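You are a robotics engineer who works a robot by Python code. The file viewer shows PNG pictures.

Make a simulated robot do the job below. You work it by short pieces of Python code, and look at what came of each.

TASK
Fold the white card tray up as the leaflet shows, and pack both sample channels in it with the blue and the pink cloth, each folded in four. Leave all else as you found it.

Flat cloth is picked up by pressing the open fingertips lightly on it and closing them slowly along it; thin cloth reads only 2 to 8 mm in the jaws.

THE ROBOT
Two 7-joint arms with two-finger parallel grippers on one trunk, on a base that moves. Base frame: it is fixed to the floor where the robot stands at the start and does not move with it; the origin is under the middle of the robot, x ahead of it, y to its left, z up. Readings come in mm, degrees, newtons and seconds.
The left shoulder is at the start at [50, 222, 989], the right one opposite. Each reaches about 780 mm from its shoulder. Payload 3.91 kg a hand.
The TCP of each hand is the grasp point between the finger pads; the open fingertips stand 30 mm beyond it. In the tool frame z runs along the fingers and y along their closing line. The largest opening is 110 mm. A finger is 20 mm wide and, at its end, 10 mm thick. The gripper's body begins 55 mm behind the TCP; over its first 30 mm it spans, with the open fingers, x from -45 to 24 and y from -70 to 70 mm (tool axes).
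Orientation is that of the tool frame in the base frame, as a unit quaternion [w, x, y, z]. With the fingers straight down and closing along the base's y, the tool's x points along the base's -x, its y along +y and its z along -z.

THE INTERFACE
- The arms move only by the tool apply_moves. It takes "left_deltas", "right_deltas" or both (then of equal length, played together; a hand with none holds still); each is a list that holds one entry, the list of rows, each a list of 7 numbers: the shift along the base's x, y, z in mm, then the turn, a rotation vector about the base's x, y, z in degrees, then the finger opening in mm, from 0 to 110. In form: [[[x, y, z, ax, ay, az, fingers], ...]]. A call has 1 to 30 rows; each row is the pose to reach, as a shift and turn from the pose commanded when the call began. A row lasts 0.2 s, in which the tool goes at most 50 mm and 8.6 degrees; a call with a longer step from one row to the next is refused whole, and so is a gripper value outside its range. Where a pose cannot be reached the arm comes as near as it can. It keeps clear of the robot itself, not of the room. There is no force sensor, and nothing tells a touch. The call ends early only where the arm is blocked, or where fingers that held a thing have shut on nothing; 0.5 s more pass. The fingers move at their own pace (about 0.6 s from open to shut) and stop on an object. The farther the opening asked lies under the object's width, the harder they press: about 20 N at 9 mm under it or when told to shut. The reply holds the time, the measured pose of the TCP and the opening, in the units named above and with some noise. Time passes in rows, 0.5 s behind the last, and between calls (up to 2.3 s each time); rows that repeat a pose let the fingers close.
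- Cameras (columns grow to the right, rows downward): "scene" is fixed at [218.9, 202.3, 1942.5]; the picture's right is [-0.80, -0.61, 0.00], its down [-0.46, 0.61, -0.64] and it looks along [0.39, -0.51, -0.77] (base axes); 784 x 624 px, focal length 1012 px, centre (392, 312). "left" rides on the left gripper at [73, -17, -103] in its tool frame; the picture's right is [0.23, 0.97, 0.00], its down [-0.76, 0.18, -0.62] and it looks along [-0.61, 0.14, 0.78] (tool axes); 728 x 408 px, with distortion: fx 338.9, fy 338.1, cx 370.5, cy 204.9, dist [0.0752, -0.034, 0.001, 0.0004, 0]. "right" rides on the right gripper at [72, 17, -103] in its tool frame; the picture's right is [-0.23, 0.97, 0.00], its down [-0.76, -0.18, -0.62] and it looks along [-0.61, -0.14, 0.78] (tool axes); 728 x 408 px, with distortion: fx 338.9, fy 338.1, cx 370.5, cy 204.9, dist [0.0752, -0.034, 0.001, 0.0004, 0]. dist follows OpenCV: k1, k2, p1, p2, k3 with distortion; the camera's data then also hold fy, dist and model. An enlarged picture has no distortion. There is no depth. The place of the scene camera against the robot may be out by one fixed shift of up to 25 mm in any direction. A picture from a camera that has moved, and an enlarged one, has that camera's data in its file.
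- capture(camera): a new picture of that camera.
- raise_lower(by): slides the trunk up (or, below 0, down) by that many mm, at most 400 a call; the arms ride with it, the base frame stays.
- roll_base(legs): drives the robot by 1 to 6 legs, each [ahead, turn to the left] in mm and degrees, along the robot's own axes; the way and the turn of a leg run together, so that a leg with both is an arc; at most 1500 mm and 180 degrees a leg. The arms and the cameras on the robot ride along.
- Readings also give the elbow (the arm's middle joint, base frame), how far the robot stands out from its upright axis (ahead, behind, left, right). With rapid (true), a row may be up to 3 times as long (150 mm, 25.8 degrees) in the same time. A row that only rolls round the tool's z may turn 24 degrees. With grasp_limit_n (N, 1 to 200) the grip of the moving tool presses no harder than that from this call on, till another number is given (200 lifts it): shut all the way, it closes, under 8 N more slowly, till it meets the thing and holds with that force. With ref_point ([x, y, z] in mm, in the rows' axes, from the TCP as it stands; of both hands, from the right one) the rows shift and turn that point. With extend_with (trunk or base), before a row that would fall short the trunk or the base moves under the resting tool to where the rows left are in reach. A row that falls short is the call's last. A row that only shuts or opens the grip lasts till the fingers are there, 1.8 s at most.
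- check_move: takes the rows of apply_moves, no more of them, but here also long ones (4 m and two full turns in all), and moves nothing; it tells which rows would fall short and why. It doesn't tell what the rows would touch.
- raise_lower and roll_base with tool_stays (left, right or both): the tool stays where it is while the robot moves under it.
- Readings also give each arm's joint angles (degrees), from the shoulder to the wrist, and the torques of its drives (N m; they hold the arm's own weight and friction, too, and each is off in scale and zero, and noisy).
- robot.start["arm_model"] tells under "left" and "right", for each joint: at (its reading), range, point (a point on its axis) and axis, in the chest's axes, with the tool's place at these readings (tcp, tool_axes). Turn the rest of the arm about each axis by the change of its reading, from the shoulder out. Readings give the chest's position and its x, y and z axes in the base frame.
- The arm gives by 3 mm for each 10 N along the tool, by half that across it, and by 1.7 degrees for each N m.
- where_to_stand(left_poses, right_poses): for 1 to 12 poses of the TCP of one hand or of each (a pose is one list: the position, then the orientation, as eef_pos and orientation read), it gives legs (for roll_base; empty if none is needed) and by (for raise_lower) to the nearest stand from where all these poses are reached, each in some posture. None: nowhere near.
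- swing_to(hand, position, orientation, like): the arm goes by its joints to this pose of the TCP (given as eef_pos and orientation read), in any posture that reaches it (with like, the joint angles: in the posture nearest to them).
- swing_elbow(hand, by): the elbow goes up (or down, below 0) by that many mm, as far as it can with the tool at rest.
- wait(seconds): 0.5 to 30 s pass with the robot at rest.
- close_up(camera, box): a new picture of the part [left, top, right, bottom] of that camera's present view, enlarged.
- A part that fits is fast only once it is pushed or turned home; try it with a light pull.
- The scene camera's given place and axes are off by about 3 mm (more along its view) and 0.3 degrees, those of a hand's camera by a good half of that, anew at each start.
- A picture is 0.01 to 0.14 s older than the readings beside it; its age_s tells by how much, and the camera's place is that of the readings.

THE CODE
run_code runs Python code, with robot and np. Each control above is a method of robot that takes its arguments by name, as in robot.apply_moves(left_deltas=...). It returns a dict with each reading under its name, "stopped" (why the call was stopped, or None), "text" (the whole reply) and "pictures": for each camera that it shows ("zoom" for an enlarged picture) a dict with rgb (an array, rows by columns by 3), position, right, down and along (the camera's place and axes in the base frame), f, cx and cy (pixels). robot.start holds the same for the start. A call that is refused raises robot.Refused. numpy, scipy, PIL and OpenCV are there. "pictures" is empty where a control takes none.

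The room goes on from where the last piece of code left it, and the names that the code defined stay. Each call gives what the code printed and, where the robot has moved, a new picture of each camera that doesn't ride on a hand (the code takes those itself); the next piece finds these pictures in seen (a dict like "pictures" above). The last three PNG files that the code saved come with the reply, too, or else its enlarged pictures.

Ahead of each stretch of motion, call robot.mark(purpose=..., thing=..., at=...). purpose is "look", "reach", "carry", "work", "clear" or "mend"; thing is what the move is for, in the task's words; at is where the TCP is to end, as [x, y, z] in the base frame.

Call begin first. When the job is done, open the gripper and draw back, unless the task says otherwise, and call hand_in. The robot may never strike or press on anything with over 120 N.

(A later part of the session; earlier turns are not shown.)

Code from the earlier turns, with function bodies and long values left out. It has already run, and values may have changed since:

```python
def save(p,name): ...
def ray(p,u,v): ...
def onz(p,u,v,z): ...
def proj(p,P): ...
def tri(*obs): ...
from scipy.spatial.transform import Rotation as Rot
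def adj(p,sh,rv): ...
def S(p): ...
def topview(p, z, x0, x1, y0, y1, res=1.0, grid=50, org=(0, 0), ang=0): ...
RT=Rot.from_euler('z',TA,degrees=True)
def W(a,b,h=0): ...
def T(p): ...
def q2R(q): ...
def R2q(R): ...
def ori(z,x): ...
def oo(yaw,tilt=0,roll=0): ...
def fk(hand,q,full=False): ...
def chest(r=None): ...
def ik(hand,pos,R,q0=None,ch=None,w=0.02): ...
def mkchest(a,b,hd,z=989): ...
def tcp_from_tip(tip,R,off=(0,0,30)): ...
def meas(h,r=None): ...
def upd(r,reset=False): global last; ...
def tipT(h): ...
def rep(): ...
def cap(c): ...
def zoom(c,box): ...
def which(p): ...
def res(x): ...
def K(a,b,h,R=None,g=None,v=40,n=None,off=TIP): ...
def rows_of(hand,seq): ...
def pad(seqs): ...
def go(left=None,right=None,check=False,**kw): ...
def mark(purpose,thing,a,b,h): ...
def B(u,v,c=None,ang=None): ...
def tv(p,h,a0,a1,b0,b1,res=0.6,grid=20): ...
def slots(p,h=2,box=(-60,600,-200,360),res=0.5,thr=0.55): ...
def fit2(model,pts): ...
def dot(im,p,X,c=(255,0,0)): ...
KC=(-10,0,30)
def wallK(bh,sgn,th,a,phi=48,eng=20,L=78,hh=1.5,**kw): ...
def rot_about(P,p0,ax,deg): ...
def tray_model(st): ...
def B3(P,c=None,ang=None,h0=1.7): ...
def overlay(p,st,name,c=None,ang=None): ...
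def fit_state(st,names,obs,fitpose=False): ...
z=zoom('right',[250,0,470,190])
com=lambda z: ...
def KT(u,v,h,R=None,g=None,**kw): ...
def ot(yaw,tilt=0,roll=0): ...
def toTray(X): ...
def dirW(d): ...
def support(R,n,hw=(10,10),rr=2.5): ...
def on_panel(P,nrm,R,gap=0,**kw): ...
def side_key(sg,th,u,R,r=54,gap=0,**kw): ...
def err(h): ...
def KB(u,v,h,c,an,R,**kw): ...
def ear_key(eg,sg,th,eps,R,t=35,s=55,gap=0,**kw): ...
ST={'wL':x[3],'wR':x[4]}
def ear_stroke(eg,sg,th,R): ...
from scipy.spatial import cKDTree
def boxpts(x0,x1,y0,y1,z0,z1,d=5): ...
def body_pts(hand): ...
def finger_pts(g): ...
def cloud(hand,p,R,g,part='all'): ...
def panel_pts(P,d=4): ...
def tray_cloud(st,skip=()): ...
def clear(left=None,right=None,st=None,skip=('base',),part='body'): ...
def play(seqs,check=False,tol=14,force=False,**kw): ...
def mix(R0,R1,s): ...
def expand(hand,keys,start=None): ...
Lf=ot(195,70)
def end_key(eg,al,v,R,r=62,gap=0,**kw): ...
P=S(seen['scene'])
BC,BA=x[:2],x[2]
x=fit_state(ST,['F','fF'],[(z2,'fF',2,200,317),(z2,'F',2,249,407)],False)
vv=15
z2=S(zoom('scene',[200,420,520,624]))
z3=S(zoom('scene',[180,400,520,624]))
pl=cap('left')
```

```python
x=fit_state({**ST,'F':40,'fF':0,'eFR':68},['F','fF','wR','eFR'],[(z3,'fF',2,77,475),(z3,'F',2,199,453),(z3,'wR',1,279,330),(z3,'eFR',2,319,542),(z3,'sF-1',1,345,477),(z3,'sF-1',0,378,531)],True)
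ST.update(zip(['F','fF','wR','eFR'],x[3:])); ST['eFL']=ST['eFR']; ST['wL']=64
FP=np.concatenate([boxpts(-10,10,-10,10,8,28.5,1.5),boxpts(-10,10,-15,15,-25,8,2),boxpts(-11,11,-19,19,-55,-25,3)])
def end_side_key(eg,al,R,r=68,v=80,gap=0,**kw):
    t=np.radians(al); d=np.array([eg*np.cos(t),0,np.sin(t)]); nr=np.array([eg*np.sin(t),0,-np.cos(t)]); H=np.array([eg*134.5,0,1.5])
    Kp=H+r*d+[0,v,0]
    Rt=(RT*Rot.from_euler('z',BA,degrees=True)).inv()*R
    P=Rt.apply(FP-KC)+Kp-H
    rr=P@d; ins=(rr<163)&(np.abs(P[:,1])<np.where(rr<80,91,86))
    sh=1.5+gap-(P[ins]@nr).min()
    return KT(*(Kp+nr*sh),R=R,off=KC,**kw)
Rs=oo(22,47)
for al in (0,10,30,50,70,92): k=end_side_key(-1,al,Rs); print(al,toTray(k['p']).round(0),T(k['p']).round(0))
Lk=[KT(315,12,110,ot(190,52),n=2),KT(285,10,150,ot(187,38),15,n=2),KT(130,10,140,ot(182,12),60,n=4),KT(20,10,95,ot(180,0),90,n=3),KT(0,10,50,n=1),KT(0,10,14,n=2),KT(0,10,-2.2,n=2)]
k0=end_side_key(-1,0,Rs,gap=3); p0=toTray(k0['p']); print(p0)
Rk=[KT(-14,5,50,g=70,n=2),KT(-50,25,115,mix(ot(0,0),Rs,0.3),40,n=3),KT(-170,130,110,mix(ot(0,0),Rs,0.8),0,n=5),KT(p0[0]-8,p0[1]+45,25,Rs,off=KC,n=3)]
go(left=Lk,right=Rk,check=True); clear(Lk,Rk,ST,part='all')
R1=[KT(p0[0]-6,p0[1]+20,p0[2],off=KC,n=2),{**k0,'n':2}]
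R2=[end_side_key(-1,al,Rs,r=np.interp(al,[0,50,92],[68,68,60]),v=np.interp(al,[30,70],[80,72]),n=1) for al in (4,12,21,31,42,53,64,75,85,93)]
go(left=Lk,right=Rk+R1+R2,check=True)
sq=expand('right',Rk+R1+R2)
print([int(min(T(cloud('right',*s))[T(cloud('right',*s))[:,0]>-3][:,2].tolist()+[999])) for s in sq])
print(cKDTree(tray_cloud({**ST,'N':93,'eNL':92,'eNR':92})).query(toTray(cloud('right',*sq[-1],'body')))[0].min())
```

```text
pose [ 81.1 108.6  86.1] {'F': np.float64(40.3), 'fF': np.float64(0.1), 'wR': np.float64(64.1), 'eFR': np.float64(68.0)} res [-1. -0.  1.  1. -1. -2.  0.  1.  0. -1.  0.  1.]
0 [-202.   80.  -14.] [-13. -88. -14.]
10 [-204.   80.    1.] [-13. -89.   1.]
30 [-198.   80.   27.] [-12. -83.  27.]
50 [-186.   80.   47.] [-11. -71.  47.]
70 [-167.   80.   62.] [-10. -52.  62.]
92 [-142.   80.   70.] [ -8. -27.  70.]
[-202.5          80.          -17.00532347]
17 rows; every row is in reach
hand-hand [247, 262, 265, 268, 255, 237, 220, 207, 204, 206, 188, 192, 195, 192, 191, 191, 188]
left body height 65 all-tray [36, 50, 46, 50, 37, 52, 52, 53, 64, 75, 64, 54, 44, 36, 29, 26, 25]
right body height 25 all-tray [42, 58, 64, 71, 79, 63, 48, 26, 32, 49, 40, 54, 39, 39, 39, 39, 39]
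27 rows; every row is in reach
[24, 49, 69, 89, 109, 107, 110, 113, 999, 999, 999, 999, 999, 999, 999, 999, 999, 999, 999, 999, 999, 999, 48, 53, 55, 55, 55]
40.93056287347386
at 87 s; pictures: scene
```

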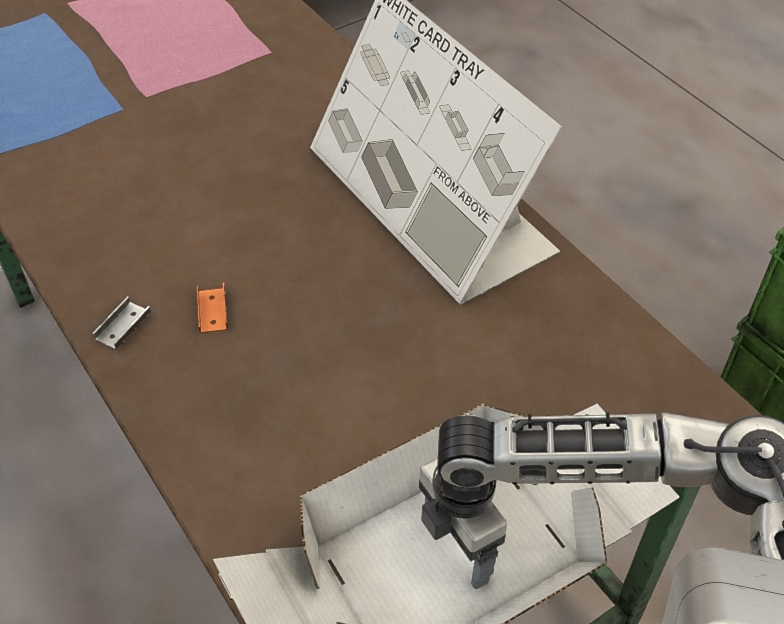

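```python
mark('reach','white card tray',*B(-220,150),40)
go(left=Lk,right=Rk); rep()
z3=S(zoom('scene',[440,370,720,624])); overlay(z3,ST,'b.png'); pr=cap('right'); im=pr['rgb'].copy()
for b in range(-200,0,20): dot(im,pr,W(0,b,-2),(0,255,0))
pr['rgb']=im; overlay(pr,ST,'r.png')
```

```text
left tip [ 71.3 109.8   2.9] err [0.1 0.4 5.1] [-0.4  0.2  0.2] gap 89.7 q [93, 3, -87, 71, 92, -94, -16] tq [7.96, -0.39, 2.33, -0.08, -0.28, 0.1, -0.1]
right tip [-64.4 -94.7  17.4] err [ 0.1  0.1 -0.2] [-0.2  0.   0.3] gap 0.0 q [111, 103, -114, 142, 77, -45, 10] tq [2.35, -1.71, 5.39, 0.12, -0.33, 0.84, 0.01]
stopped None clock 91.0 chest [116.0, -28.7, 987.3]
at 91 s; pictures: scene, b.png, r.png
```

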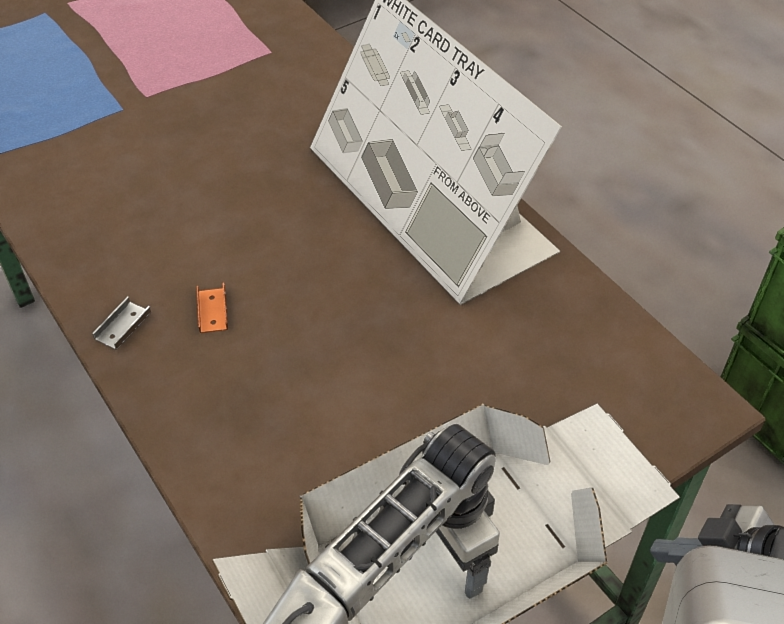

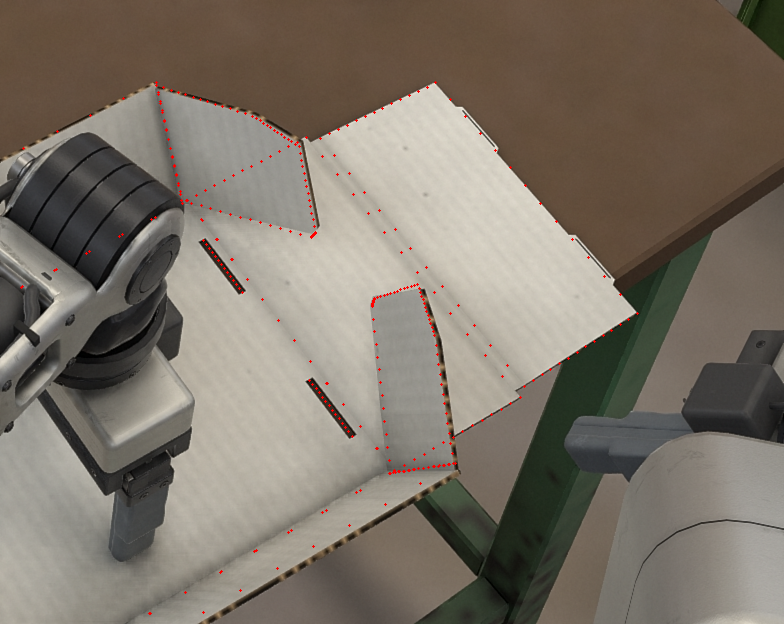

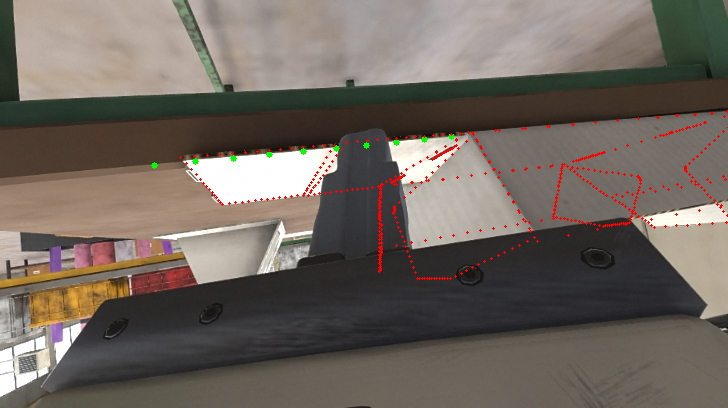

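```python
k0=end_side_key(-1,0,Rs,r=66,gap=3); p0=toTray(k0['p'])
R1=[KT(p0[0]-7,p0[1]+20,p0[2],off=KC,n=2),{**k0,'n':2}]
R2=[end_side_key(-1,al,Rs,r=np.interp(al,[0,50,92],[66,61,56]),v=np.interp(al,[30,70],[80,74]),n=1) for al in (4,12,21,31,42,53,64,75,85,93)]
mark('reach','white card tray',*B(-210,100),0)
go(right=R1); rep(); assert err('right')<3
mark('work','white card tray',*B(-160,95),75)
go(right=R2[:5]); print(err('right')); z1=S(zoom('scene',[440,370,720,624])); overlay(z1,{**ST,'N':42},'a.png'); assert err('right')<4
go(right=R2[5:]); rep()
z2=S(zoom('scene',[440,370,720,624])); overlay(z2,{**ST,'N':93,'eNL':92,'eNR':92},'b.png')
```

```text
left tip [ 71.3 109.7   2.9] err [0.2 0.3 5.1] [-0.4  0.2  0.2] gap 89.7 q [93, 3, -87, 71, 92, -94, -16] tq [8.34, -0.32, 2.48, 0.36, -0.25, 0.24, -0.03]
right tip [-18.9 -88.  -25. ] err [-0.1  0.1 -0.6] [-0.1 -0.1  0. ] gap 0.0 q [106, 90, -120, 134, 62, -34, 23] tq [5.25, -0.9, 6.12, 1.15, -0.34, 0.66, -0.05]
stopped None clock 92.3 chest [115.9, -28.9, 986.9]
2.1241062795743626
left tip [ 72.6 109.8   2.9] err [1.4 0.4 5.1] [-0.3  0.1  0.7] gap 89.3 q [93, 3, -87, 70, 92, -94, -16] tq [8.47, -1.05, 2.51, 1.38, 0.2, 0.04, -0.16]
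right tip [ -9.2 -30.7  50.6] err [-0.5 -0.9  0. ] [-0.3  0.1 -0. ] gap 0.0 q [111, 80, -109, 140, 67, -48, 38] tq [6.65, -2.16, 6.88, -0.06, -0.62, 1.24, 0.07]
stopped None clock 94.9 chest [116.1, -29.1, 986.9]
at 95 s; pictures: scene, a.png, b.png
```

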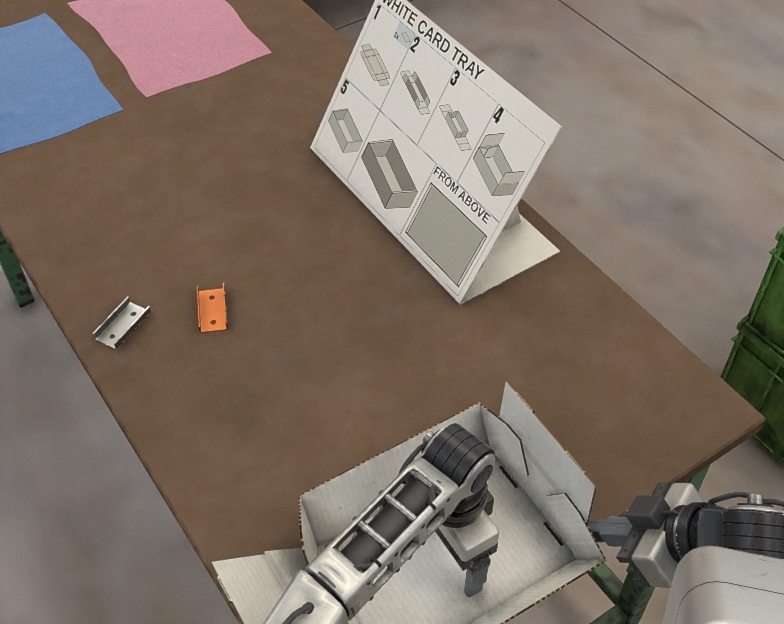

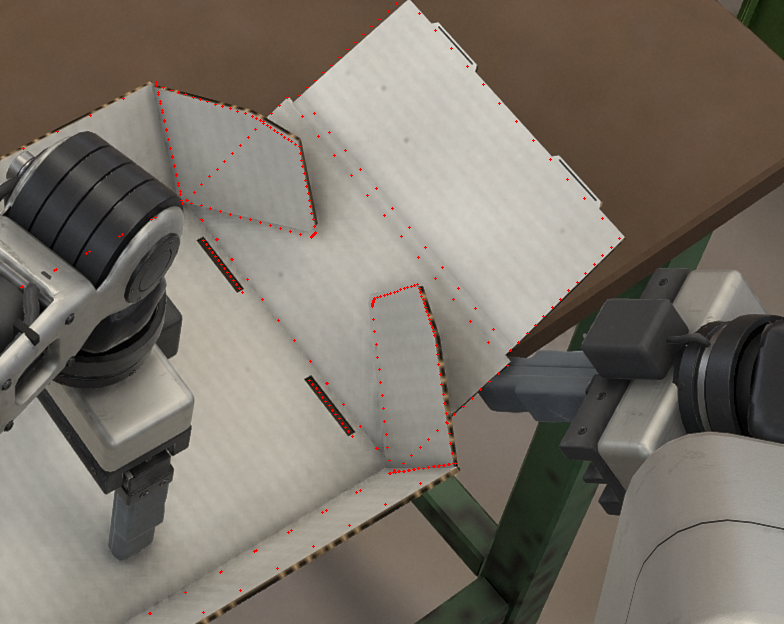

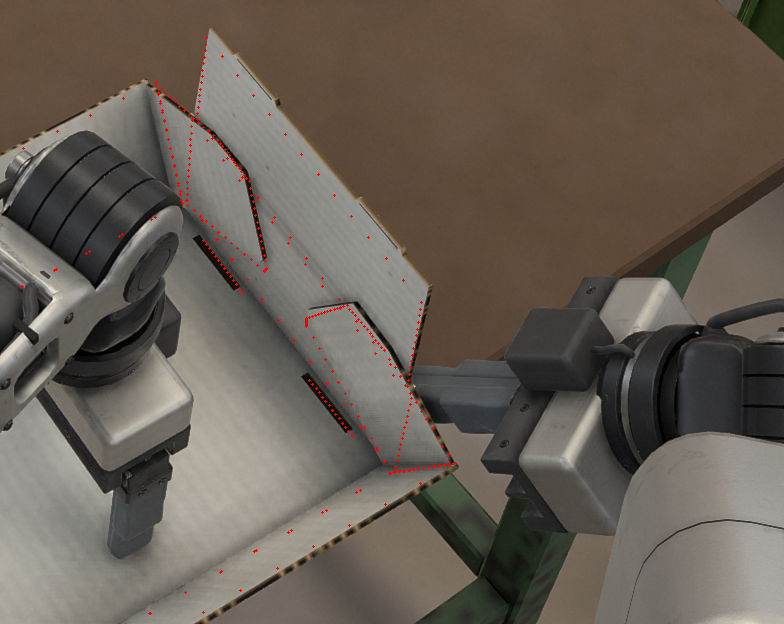

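```python
x=fit_state({**ST,'N':92,'eNL':92,'eNR':92},['N','fN','wL','wR'],[(z2,'sN-1',1,197,237),(z2,'sN-1',0,238,289),(z2,'sN1',0,306,375),(z2,'sN1',1,349,432),(z2,'fN',2,210,30),(z2,'fN',1,430,288),(z2,'wR',2,145,81),(z2,'wL',2,454,466)],True)
BC,BA=x[:2],x[2]; ST['wL'],ST['wR']=64,64; ST['N']=42
def strad(eg,xo,yo,tau,g,v=0,**kw):
    t=np.radians(tau); x_=xo+g/2*np.cos(t); y_=yo+g/2*np.sin(t)
    R=ot(0,tau,90) if eg<0 else ot(180,tau,-90)
    return KT(eg*(134.5-x_),v,y_+1.5,R,g,**kw)
def earpress(eg,th,eps,s=70,t=67.2,dh=0,**kw):
    a,e=np.radians(th),np.radians(eps)
    v=90.5+t*np.cos(a)-s*np.sin(e)*np.sin(a); h=1.5+t*np.sin(a)+s*np.sin(e)*np.cos(a)
    return KT(eg*(131.5+s*np.cos(e)),0,h+dh,ot(180 if eg>0 else 0,0),min(110,2*(v-8.5)),**kw)
Rb=[end_side_key(-1,al,Rs,r=58,v=76,n=1) for al in (76,58,42,34)]
Rq=ot(0,65,90); print(np.degrees((Rq*Rs.inv()).magnitude()))
Rk=[KT(-245,85,40,mix(Rs,Rq,0.15),n=2),KT(-275,50,55,mix(Rs,Rq,0.6),5,n=5),strad(-1,-100,42,65,10,n=5)]
Lk=[KT(0,8,50,g=100,n=2),KT(60,4,112,g=110,n=3),earpress(1,64,68,dh=22,n=3),earpress(1,64,68,dh=10,n=1)]
go(left=[4]+Lk,right=Rb+Rk,check=True); clear([4]+Lk,Rb+Rk,ST,part='all')
L2=[earpress(1,th,np.interp(th,[64,68,90],[68,70,97]),dh=dh,n=1) for th,dh in ((64,2),(66,-1),(70,-1),(74,-1),(78,-1),(82,-1),(85,-1),(88,-1.5),(90,-2))]
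for k in L2: print(toTray(k['p']).round(1),round(k['g']))
go(left=[4]+Lk+L2,right=Rb+Rk,check=True)
```

```text
pose [ 82.2 110.   86.9] {'N': np.float64(90.6), 'fN': np.float64(-0.0), 'wL': np.float64(61.2), 'wR': np.float64(62.9)} res [-1.  1. -1.  0. -1.  1. -1. -1.  1. -1. -0.  2.  1. -2.  2. -1.]
73.4484863033807
16 rows; every row is in reach
hand-hand [110, 128, 140, 144, 166, 190, 213, 240, 271, 312, 355, 385, 374, 367, 361, 354]
left body height 82 all-tray [24, 24, 24, 24, 31, 42, 50, 59, 69, 55, 30, 23, 11, 11, 11, 11]
right body height 20 all-tray [3, 0, 0, 7, 16, 23, 22, 18, 23, 29, 33, 29, 26, 22, 19, 15]
[157.7  -0.   92.4] 106
[156.6   0.   88.5] 99
[152.6  -0.   86.5] 85
[146.8   0.   83.9] 70
[140.9   0.   80.7] 56
[134.9   0.   76.8] 44
[130.4  -0.   73.5] 36
[126.   -0.   69.6] 29
[123.   -0.   66.7] 25
22 rows; every row is in reach
at 95 s; pictures: scene
```

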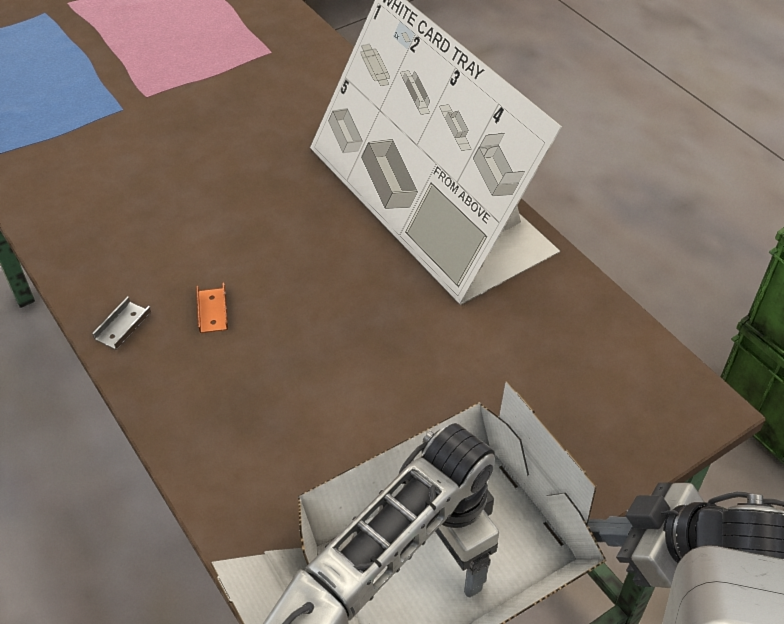

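```python
mark('reach','white card tray',*B(158,0),130)
go(left=[4]+Lk,right=Rb+Rk); rep()
z2=S(zoom('scene',[200,360,720,624])); overlay(z2,ST,'b.png')
pl=cap('left'); overlay(pl,ST,'l.png'); pr=cap('right'); overlay(pr,ST,'r.png')
```

```text
left tip [ 90.6 267.5 100.2] err [ 0.   0.  -0.2] [-0.1  0.4  0.3] gap 106.4 q [103, 30, -84, 87, 102, -103, -23] tq [12.69, -0.78, 6.18, -0.86, -0.08, -0.06, -0.07]
right tip [  69.5 -121.8   47.7] err [ 0.1  0.2 -0.3] [-0.1  0.2  0.3] gap 9.9 q [88, 51, -96, 51, 158, -94, -10] tq [13.66, 1.73, 5.71, -0.44, 0.79, -0.09, 0.01]
stopped None clock 99.4 chest [116.5, -29.3, 986.2]
at 99 s; pictures: scene, b.png, l.png, r.png
```

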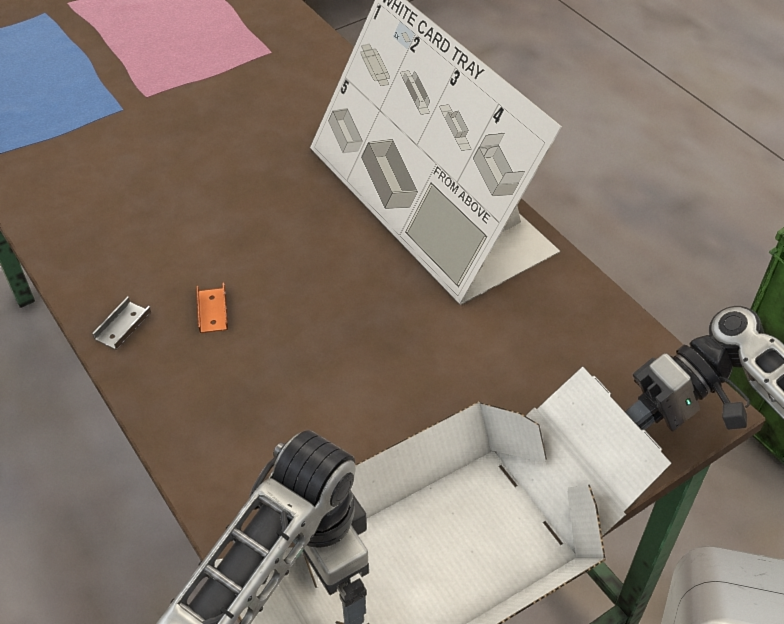

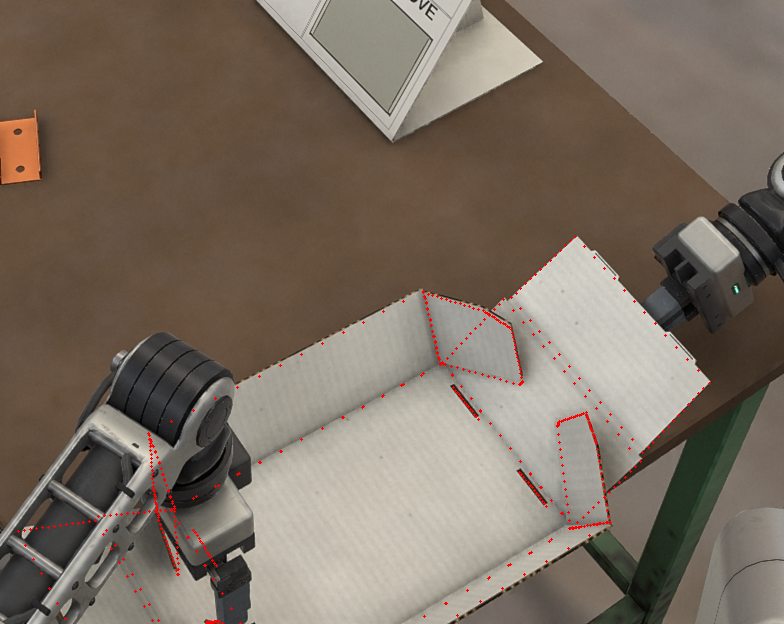

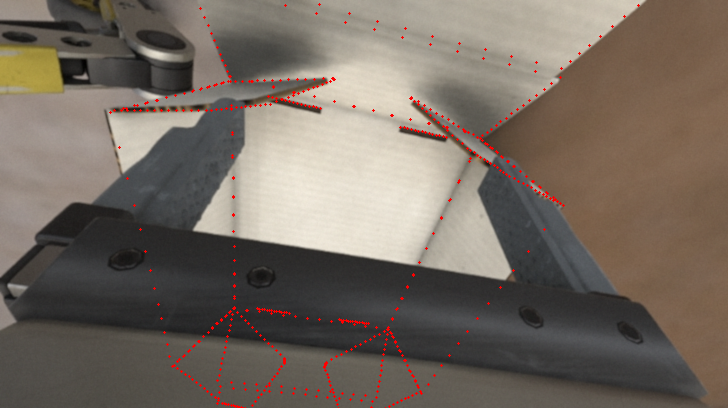

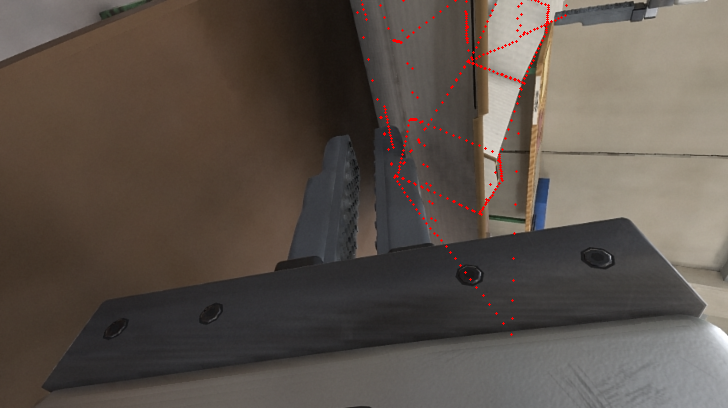

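```python
ST['N']=40
mark('work','white card tray',*B(123,0),97)
go(left=L2[:5]); pl=cap('left'); overlay(pl,{**ST,'wL':79,'wR':79,'eFL':82,'eFR':82},'a.png'); print(err('left'))
go(left=L2[5:]); rep()
S2={**ST,'wL':90,'wR':90,'eFL':97,'eFR':97,'eNL':88,'eNR':88}
z2=S(zoom('scene',[260,360,720,624])); overlay(z2,S2,'b.png')
pl=cap('left'); overlay(pl,S2,'l.png')
```

```text
0.6266835947684879
left tip [ 88.  232.5  66.2] err [-0.7 -0.3 -0.5] [-0.2  0.3  0.4] gap 25.1 q [100, 25, -85, 86, 99, -100, -20] tq [12.74, -0.01, 6.15, -0.49, -0.16, 0.01, -0.07]
right tip [  69.5 -121.9   47.6] err [ 0.1  0.2 -0.3] [-0.2  0.1  0.3] gap 9.9 q [88, 51, -96, 51, 158, -94, -10] tq [13.14, 1.27, 5.7, -0.45, 0.81, -0.1, 0.03]
stopped None clock 102.1 chest [116.5, -29.3, 986.2]
at 102 s; pictures: scene, a.png, b.png, l.png
```

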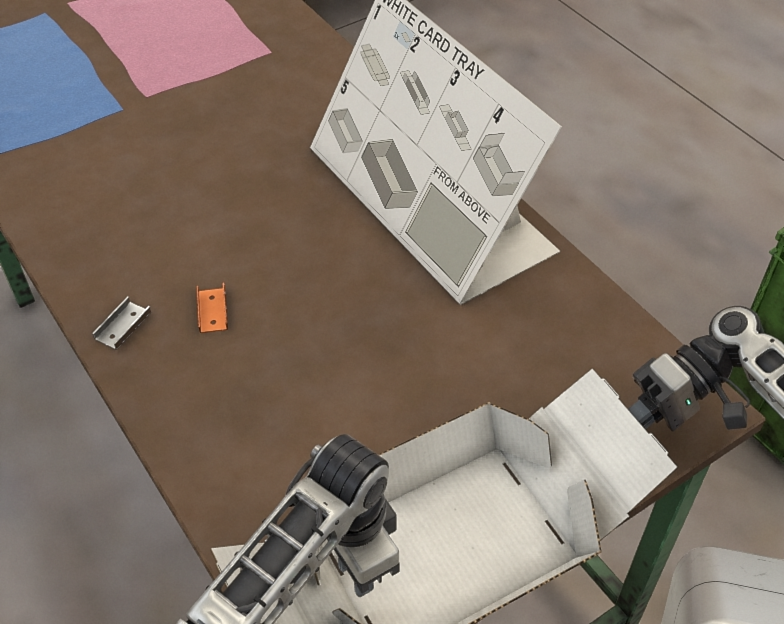

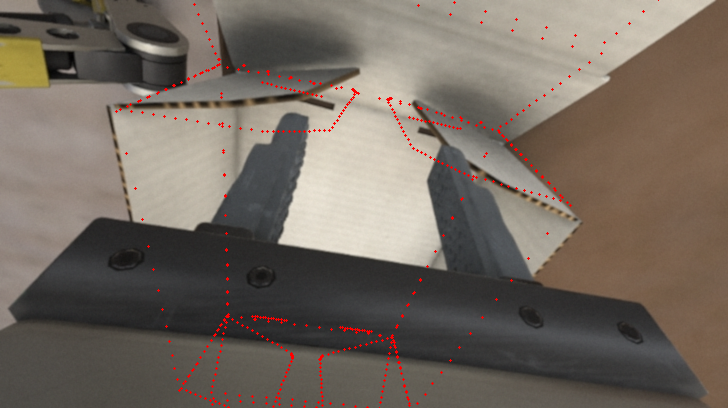

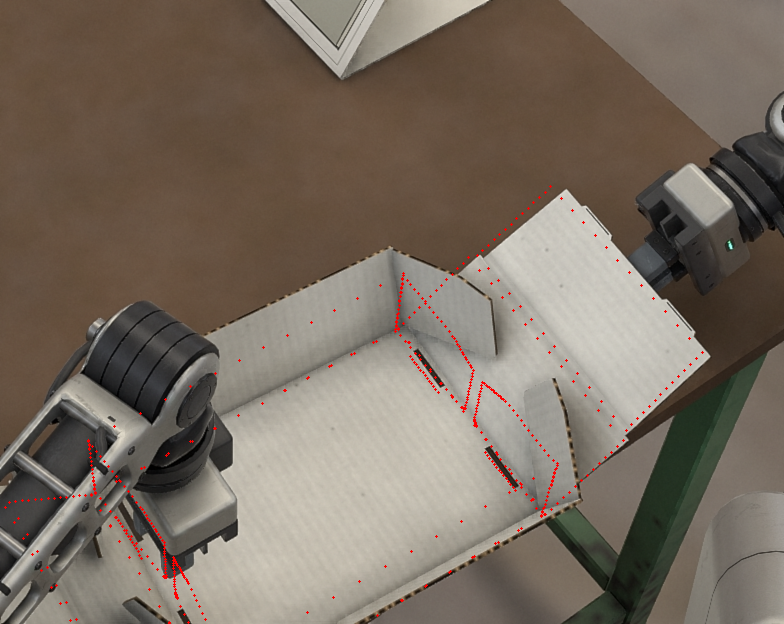

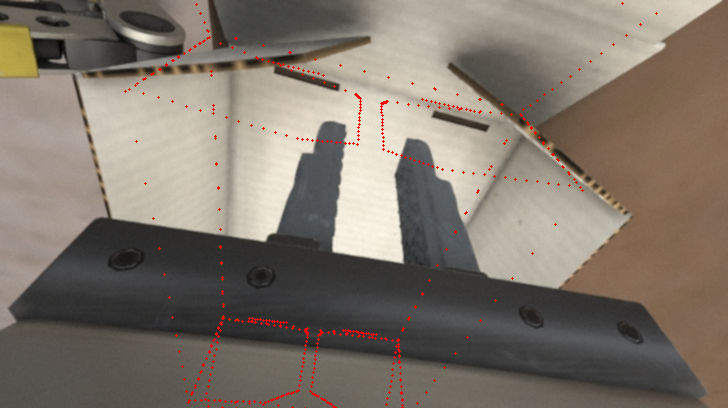

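```python
x=fit_state(ST,['wL','wR','eFL','eFR','F','N','eNR','eNL'],[(z2,'sN-1',1,417,351),(z2,'sN-1',0,441,386),(z2,'sN1',0,488,448),(z2,'sN1',1,517,487),(z2,'fN',2,566,190),(z2,'fN',1,710,356),(z2,'wR',2,390,247),(z2,'wL',2,580,501),(z2,'eNR',2,495,355),(z2,'eNL',3,555,379),
 (pl,'wL',1,76,74),(pl,'wR',1,631,213),(pl,'eFL',2,370,39),(pl,'eFR',2,451,65),(pl,'F',2,665,45),(pl,'sF1',1,276,69),(pl,'sF1',0,337,86),(pl,'sF-1',1,434,116),(pl,'sF-1',0,488,127)],True)
BC,BA=x[:2],x[2]; ST.update(zip(['wL','wR','eFL','eFR','F','N','eNR','eNL'],x[3:]))
overlay(z2,ST,'b.png'); overlay(pl,ST,'l.png')
from scipy.optimize import brentq
def eq_eps(th,tilt,th0=65,e0=68,ratio=0.28,s=70,t=67.2):
    def f(eps):
        a,e=np.radians(th),np.radians(eps); w=np.array([0,np.cos(a),np.sin(a)]); nin=np.array([0,-np.sin(a),np.cos(a)]); uu=np.array([1.,0,0])
        d=np.cos(e)*uu+np.sin(e)*nin; P=t*w+s*d; ch=25*d-12*w
        xt=np.array([np.cos(np.radians(tilt)),0,-np.sin(np.radians(tilt))])
        n=np.cross(xt,ch); n*=-np.sign(n[2])/np.linalg.norm(n)
        Mw=np.cross(P,n)[0]; Me=n@(s*(-np.sin(e)*uu+np.cos(e)*nin))
        return Me*(th-th0)-Mw*ratio*(eps-e0)
    try: return brentq(f,30,130)
    except: return np.nan
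for tilt in (0,10,15,20,25):
    print(tilt,[[round(eq_eps(th,tilt,ratio=r)) for th in (68,72,76,80,85,90)] for r in (0.28,0.4)])
z=zoom('left',[290,100,450,190]); save(z,'a.png')
```

```text
pose [ 87.4 104.2  84.8] {'wL': np.float64(67.6), 'wR': np.float64(70.7), 'eFL': np.float64(67.3), 'eFR': np.float64(68.3), 'F': np.float64(39.9), 'N': np.float64(37.1), 'eNR': np.float64(68.1), 'eNL': np.float64(67.8)} res [  0.  -0.   3.   1.   1.  -0.   1.   0.   1.  -3.   1.  -0.   3.  -1.
   4.  -1.   2.   1.  -0.  -0.  -1.   1.   4.   2.   1.  -0.  -1.  -1.
   1.   0.  -0.  -0.   2.   1.  54.  11. -54. -14.]
Traceback (most recent call last):
  File "code67", line 18, in <module>
    print(tilt,[[round(eq_eps(th,tilt,ratio=r)) for th in (68,72,76,80,85,90)] for r in (0.28,0.4)])
                 ~~~~~^^^^^^^^^^^^^^^^^^^^^^^^^
ValueError: cannot convert float NaN to integer
at 102 s; pictures: b.png, l.png
```

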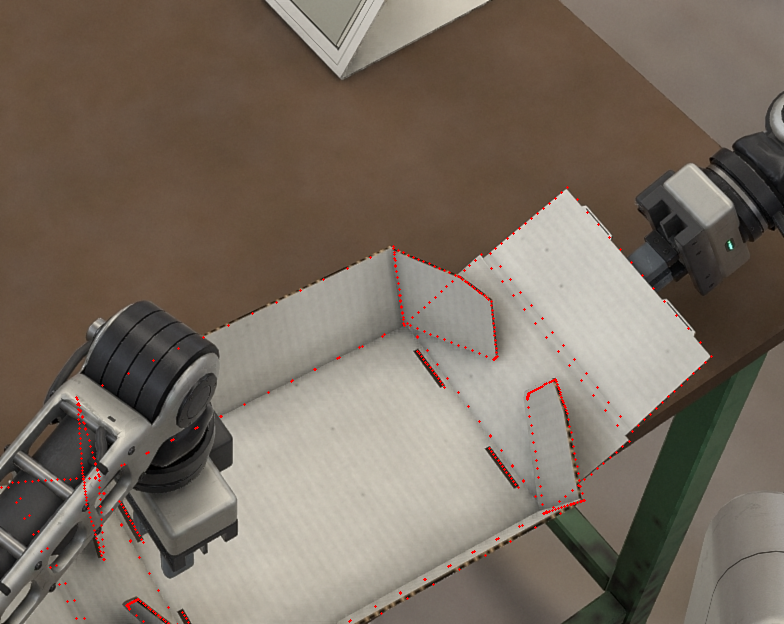

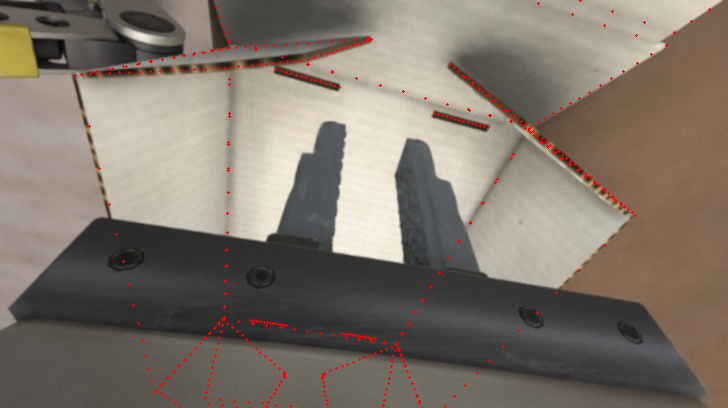

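```python
x=fit_state(ST,['wL','wR','eFL','eFR','F','N','eNR','eNL'],[(z2,'sN-1',1,417,351),(z2,'sN-1',0,441,386),(z2,'sN1',0,488,448),(z2,'sN1',1,517,487),(z2,'fN',2,566,190),(z2,'fN',1,710,356),(z2,'wR',2,390,247),(z2,'wL',2,580,501),(z2,'eNR',2,495,355),(z2,'eNL',3,555,379),
 (pl,'wL',1,76,74),(pl,'wR',1,631,213),(pl,'eFL',2,370,39),(pl,'eFR',2,451,65),(pl,'F',2,665,45),(pl,'sF1',1,276,69),(pl,'sF1',0,337,86),(pl,'sF-1',0,434,116),(pl,'sF-1',1,488,127)],True)
BC,BA=x[:2],x[2]; ST.update(zip(['wL','wR','eFL','eFR','F','N','eNR','eNL'],x[3:]))
def eq_eps(th,tilt,th0=64,e0=68,ratio=0.28,s=70,t=67.2):
    def f(eps):
        a,e=np.radians(th),np.radians(eps); w=np.array([0,np.cos(a),np.sin(a)]); nin=np.array([0,-np.sin(a),np.cos(a)]); uu=np.array([1.,0,0])
        d=np.cos(e)*uu+np.sin(e)*nin; P=t*w+s*d; ch=25*d-12*w
        xt=np.array([np.cos(np.radians(tilt)),0,-np.sin(np.radians(tilt))])
        n=np.cross(xt,ch); n*=-np.sign(n[2])/np.linalg.norm(n)
        Mw=np.cross(P,n)[0]; Me=n@(s*(-np.sin(e)*uu+np.cos(e)*nin))
        return Me*(th-th0)-Mw*ratio*(eps-e0)
    es=np.arange(130,30,-0.5); v=np.array([f(e) for e in es]); i=np.nonzero(v>0)[0]
    return es[i[0]] if len(i) else -1
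for tilt in (0,10,15,20,25):
    print(tilt,[[round(eq_eps(th,tilt,ratio=r)) for th in (68,72,76,80,85,90)] for r in (0.28,0.4)])
z=zoom('left',[290,100,450,190]); save(z,'a.png')
z=zoom('right',[300,110,430,183]); save(z,'b.png')
```

```text
pose [ 87.3 104.5  84.9] {'wL': np.float64(67.9), 'wR': np.float64(70.7), 'eFL': np.float64(67.6), 'eFR': np.float64(68.4), 'F': np.float64(40.3), 'N': np.float64(36.7), 'eNR': np.float64(67.9), 'eNL': np.float64(67.4)} res [-0. -0.  2.  1.  1.  0.  0.  0.  0. -2.  1. -0.  2. -1.  4. -2.  1.  1.
 -0. -0. -1.  1.  5.  1.  1. -0. -2. -2.  1.  0. -1. -1.  2.  0. -0. -4.
  0. -0.]
0 [[-1, 130, 130, 130, 130, 130], [58, -1, 130, 130, 130, 130]]
10 [[130, 130, 130, 130, 130, 130], [130, 130, 130, 130, 130, 130]]
15 [[130, 130, 130, 130, 130, 130], [130, 130, 130, 130, 130, 130]]
20 [[130, 130, 130, 130, 130, 130], [130, 130, 130, 130, 130, 130]]
25 [[130, 130, 130, 130, 130, 130], [130, 130, 130, 130, 130, 130]]
at 102 s; pictures: a.png, b.png
```

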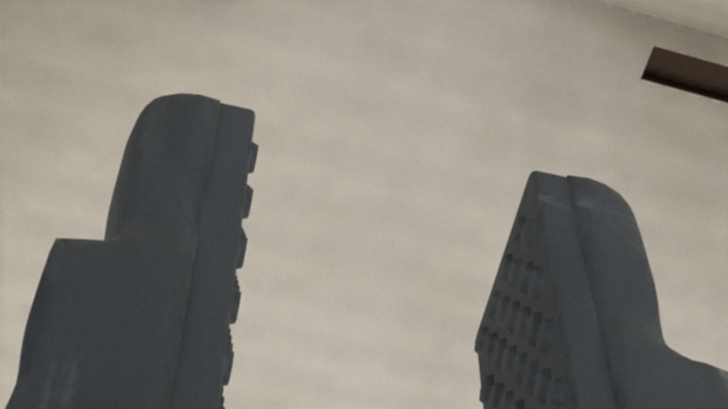

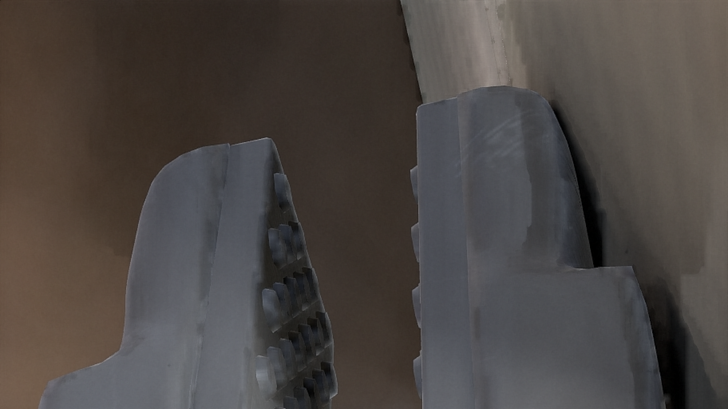

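```python
def need_mu(th,eps,tilt,th0=64,e0=68,kw=6.0,ke=1.7,s=70,t=67.2):
    "least friction with which a force at the contact holds the wall at th and the ear at eps; also that force"
    a,e=np.radians(th),np.radians(eps); w=np.array([0,np.cos(a),np.sin(a)]); nin=np.array([0,-np.sin(a),np.cos(a)]); uu=np.array([1.,0,0])
    d=np.cos(e)*uu+np.sin(e)*nin; P=t*w+s*d; ch=25*d-12*w
    xt=np.array([np.cos(np.radians(tilt)),0,-np.sin(np.radians(tilt))])
    n=np.cross(xt,ch); n*=-np.sign(n[2])/np.linalg.norm(n)
    A=np.array([np.cross([1,0,0],P),s*(-np.sin(e)*uu+np.cos(e)*nin)]); b=np.array([kw*(th-th0),ke*(eps-e0)])
    F0=np.linalg.lstsq(A,b,rcond=None)[0]; nul=np.cross(*A); nul/=np.linalg.norm(nul)
    best=min(((np.linalg.norm(F-(F@n)*n)/(F@n),F) for F in [F0+l*nul for l in np.linspace(-12,12,481)] if F@n>0),key=lambda z:z[0])
    return best[0]*np.sign((best[1]-(best[1]@n)*n)[0]),best[1]
for tilt in (0,10,15,20):
    print('tilt',tilt)
    for th in (70,74,78,82,86,90):
        print(th,[ (e,round(float(need_mu(th,e,tilt)[0]),2)) for e in (64,70,76,82,88,94,100,106)], need_mu(th,80,tilt)[1].round(1))
```

```text
tilt 0
70 [(64, -0.13), (70, -0.2), (76, -0.27), (82, -0.3), (88, -0.3), (94, -0.29), (100, -0.27), (106, -0.24)] [-0.5  0.5 -1.9]
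74 [(64, -0.16), (70, -0.18), (76, -0.21), (82, -0.23), (88, -0.24), (94, -0.23), (100, -0.21), (106, -0.18)] [-0.5  0.5 -2.2]
78 [(64, -0.17), (70, -0.18), (76, -0.18), (82, -0.19), (88, -0.19), (94, -0.18), (100, -0.16), (106, -0.13)] [-0.5  0.8 -2.7]
82 [(64, -0.18), (70, -0.17), (76, -0.17), (82, -0.16), (88, -0.16), (94, -0.14), (100, -0.12), (106, -0.1)] [-0.6  1.1 -3.3]
86 [(64, -0.19), (70, -0.17), (76, -0.16), (82, -0.15), (88, -0.13), (94, -0.12), (100, -0.1), (106, -0.07)] [-0.6  1.6 -3.8]
90 [(64, -0.19), (70, -0.17), (76, -0.15), (82, -0.13), (88, -0.12), (94, -0.1), (100, -0.07), (106, -0.04)] [-0.7  2.1 -4.3]
tilt 10
70 [(64, 0.06), (70, -0.02), (76, -0.11), (82, -0.17), (88, -0.19), (94, -0.18), (100, -0.16), (106, -0.13)] [-0.4  0.2 -1.3]
74 [(64, 0.03), (70, -0.0), (76, -0.04), (82, -0.08), (88, -0.09), (94, -0.1), (100, -0.08), (106, -0.05)] [-0.4  0.3 -1.8]
78 [(64, 0.01), (70, 0.01), (76, -0.01), (82, -0.03), (88, -0.04), (94, -0.04), (100, -0.02), (106, 0.01)] [-0.5  0.5 -2.4]
82 [(64, 0.0), (70, 0.01), (76, 0.0), (82, -0.0), (88, -0.0), (94, 0.01), (100, 0.02), (106, 0.05)] [-0.5  0.9 -2.9]
86 [(64, -0.01), (70, 0.0), (76, 0.01), (82, 0.01), (88, 0.02), (94, 0.03), (100, 0.05), (106, 0.08)] [-0.6  1.3 -3.5]
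90 [(64, -0.02), (70, 0.0), (76, 0.01), (82, 0.02), (88, 0.04), (94, 0.05), (100, 0.07), (106, 0.1)] [-0.6  1.8 -4.1]
tilt 15
70 [(64, 0.15), (70, 0.07), (76, -0.03), (82, -0.1), (88, -0.13), (94, -0.13), (100, -0.11), (106, -0.08)] [-0.4  0.1 -1.1]
74 [(64, 0.12), (70, 0.09), (76, 0.04), (82, 0.01), (88, -0.02), (94, -0.03), (100, -0.02), (106, 0.01)] [-0.4  0.2 -1.6]
78 [(64, 0.11), (70, 0.1), (76, 0.08), (82, 0.05), (88, 0.04), (94, 0.04), (100, 0.05), (106, 0.07)] [-0.5  0.4 -2.2]
82 [(64, 0.1), (70, 0.1), (76, 0.09), (82, 0.08), (88, 0.08), (94, 0.08), (100, 0.09), (106, 0.12)] [-0.5  0.8 -2.8]
86 [(64, 0.09), (70, 0.09), (76, 0.1), (82, 0.1), (88, 0.1), (94, 0.11), (100, 0.12), (106, 0.15)] [-0.6  1.2 -3.4]
90 [(64, 0.08), (70, 0.09), (76, 0.1), (82, 0.1), (88, 0.11), (94, 0.12), (100, 0.14), (106, 0.17)] [-0.6  1.7 -4. ]
tilt 20
70 [(64, 0.25), (70, 0.17), (76, 0.05), (82, -0.03), (88, -0.07), (94, -0.08), (100, -0.06), (106, -0.02)] [-0.4  0.1 -1. ]
74 [(64, 0.22), (70, 0.19), (76, 0.13), (82, 0.08), (88, 0.05), (94, 0.04), (100, 0.04), (106, 0.07)] [-0.4  0.1 -1.5]
78 [(64, 0.21), (70, 0.19), (76, 0.16), (82, 0.14), (88, 0.11), (94, 0.11), (100, 0.12), (106, 0.14)] [-0.4  0.4 -2.1]
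82 [(64, 0.2), (70, 0.19), (76, 0.18), (82, 0.17), (88, 0.16), (94, 0.15), (100, 0.16), (106, 0.19)] [-0.5  0.7 -2.7]
86 [(64, 0.18), (70, 0.19), (76, 0.19), (82, 0.18), (88, 0.18), (94, 0.18), (100, 0.2), (106, 0.22)] [-0.5  1.1 -3.3]
90 [(64, 0.17), (70, 0.18), (76, 0.19), (82, 0.19), (88, 0.19), (94, 0.2), (100, 0.22), (106, 0.24)] [-0.6  1.6 -3.9]
at 102 s; pictures: none, as the robot has not moved
```

```python
def earp(th,eps,g,dh=0,bias=2.5,tilt=14,**kw):
    a,e=np.radians(th),np.radians(eps)
    h=1.5+72*np.sin(a)+60*np.sin(e)*np.cos(a)
    return KT(131.5+60*np.cos(e)+bias,0,h+dh-bias*np.tan(np.radians(tilt)),ot(180,tilt),g,**kw)
def stradI(eg,al,r,tau,g,gap=0,**kw):
    "upper finger's outer corner on the straight end panel at angle al, radius r"
    a,t=np.radians(al),np.radians(tau)
    x_,y_=-r*np.cos(a)-(0.3+gap)*np.sin(a),r*np.sin(a)-(0.3+gap)*np.cos(a)
    return strad(eg,x_-(g+10)*np.cos(t),y_-(g+10)*np.sin(t),tau,g,**kw)
print(toTray(W(*tipT('left'))),toTray(W(*tipT('right'))),toTray(stradI(-1,37,100,65,10,3)['p']))
Lk=[KT(132,0,95,ot(180,6),70,n=2),earp(69,68,108,dh=12,n=2),earp(69,68,108,dh=2,n=2)]
Rk=[stradI(-1,37,100,65,10,2,n=6)]
clear(Lk,Rk,ST,part='all')
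mark('mend','white card tray',*B(164,0),120)
go(left=Lk,right=Rk); rep()
pl=cap('left'); overlay(pl,ST,'l.png'); z2=S(zoom('scene',[260,360,720,624])); overlay(z2,ST,'b.png')
```

```text
[127.55841599  10.61726672  66.20059972] [-227.0214273    -2.17113321   47.62719469] [-2.22688815e+02  1.42108547e-14  4.54513883e+01]
hand-hand [322, 336, 356, 369, 367, 366]
left body height 164 all-tray [22, 18, 10, 12, 7, 3]
right body height 18 all-tray [1, 1, 1, 0, 0, 0]
left tip [101.  259.9  89.8] err [-0.1 -0.3 -0.2] [-0.1  0.3  0.1] gap 108.3 q [97, 36, -78, 89, 103, -94, -29] tq [12.0, -0.19, 6.11, 0.2, -0.07, 0.24, -0.01]
right tip [  67.2 -117.3   46.5] err [-0.5 -0.5  0.4] [-0.2  0.   0. ] gap 9.9 q [82, 54, -84, 56, 151, -91, -5] tq [12.43, 2.11, 5.9, 0.07, 0.9, -0.05, -0.02]
stopped None clock 103.7 chest [116.5, -29.3, 986.4]
at 104 s; pictures: scene, l.png, b.png
```

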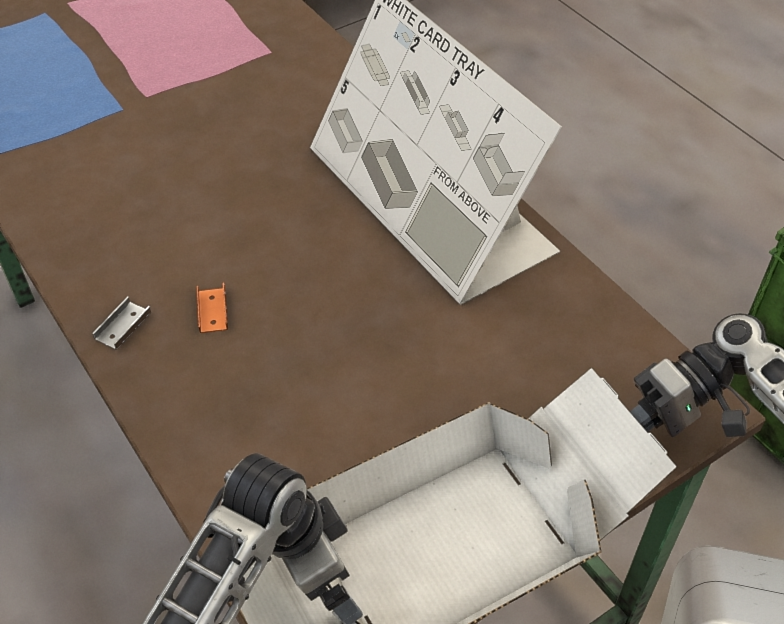

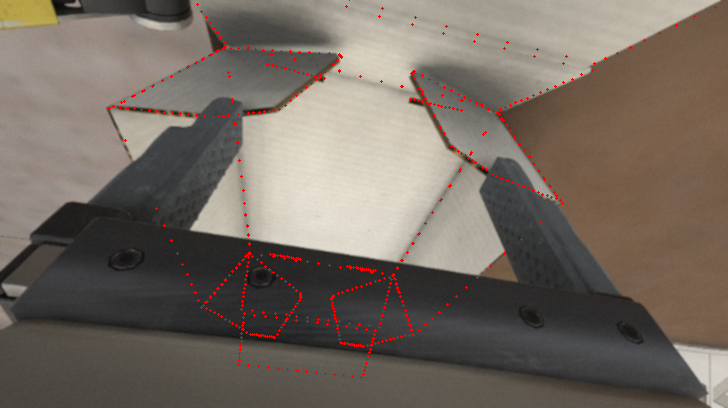

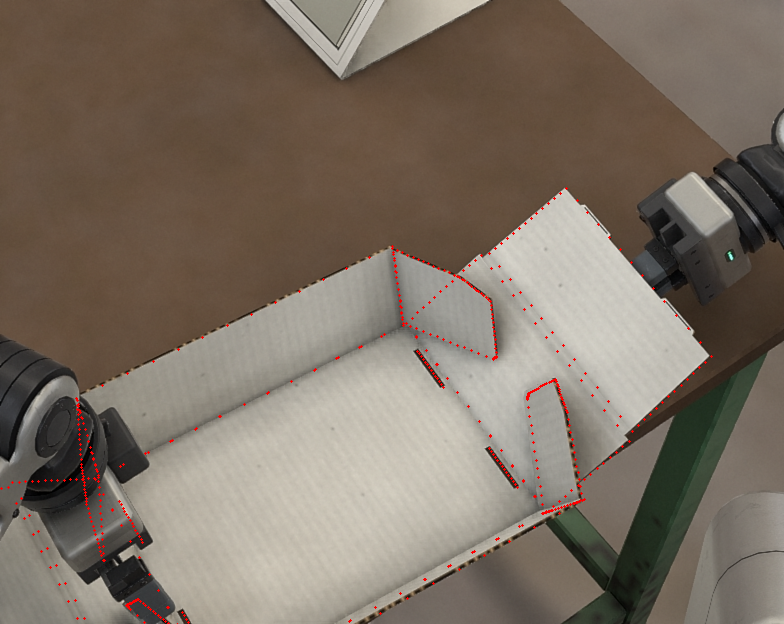

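```python
gth=lambda th: float(np.interp(th,[69,74,78,82,86,90],[108,94,80,67,55,45]))
eth=lambda th: float(np.interp(th,[69,73,90],[68,70,93]))
mark('work','white card tray',*B(140,0),105)
Lk=[earp(69,68,108,dh=-1,bias=4,n=1)]+[earp(th,eth(th),gth(th),dh=-1.5,bias=4,n=1) for th in (70.5,72,73.5,75,76.5,78)]
Rk=[3,stradI(-1,44,96,65,10,n=4)]
go(left=Lk,right=Rk); rep()
S2={**ST,'wL':79,'wR':79,'eFL':eth(78),'eFR':eth(78),'eNL':76,'eNR':76,'N':44}
pl=cap('left'); overlay(pl,S2,'l.png'); z2=S(zoom('scene',[260,360,720,624])); overlay(z2,S2,'b.png')
```

```text
left tip [100.8 254.   84.8] err [0.4 1.  3.2] [-0.4  0.3  0.1] gap 79.0 q [97, 36, -79, 89, 103, -93, -29] tq [9.02, -2.04, 3.96, 0.41, 0.05, 0.27, -0.04]
right tip [  68.1 -104.8   54.7] err [-0.7  0.   0.4] [-0.2  0.   0. ] gap 9.9 q [79, 54, -78, 59, 148, -90, -1] tq [13.49, 2.88, 6.41, 0.82, 0.9, 0.18, 0.09]
stopped None clock 105.4 chest [116.2, -29.0, 987.2]
at 105 s; pictures: scene, l.png, b.png
```

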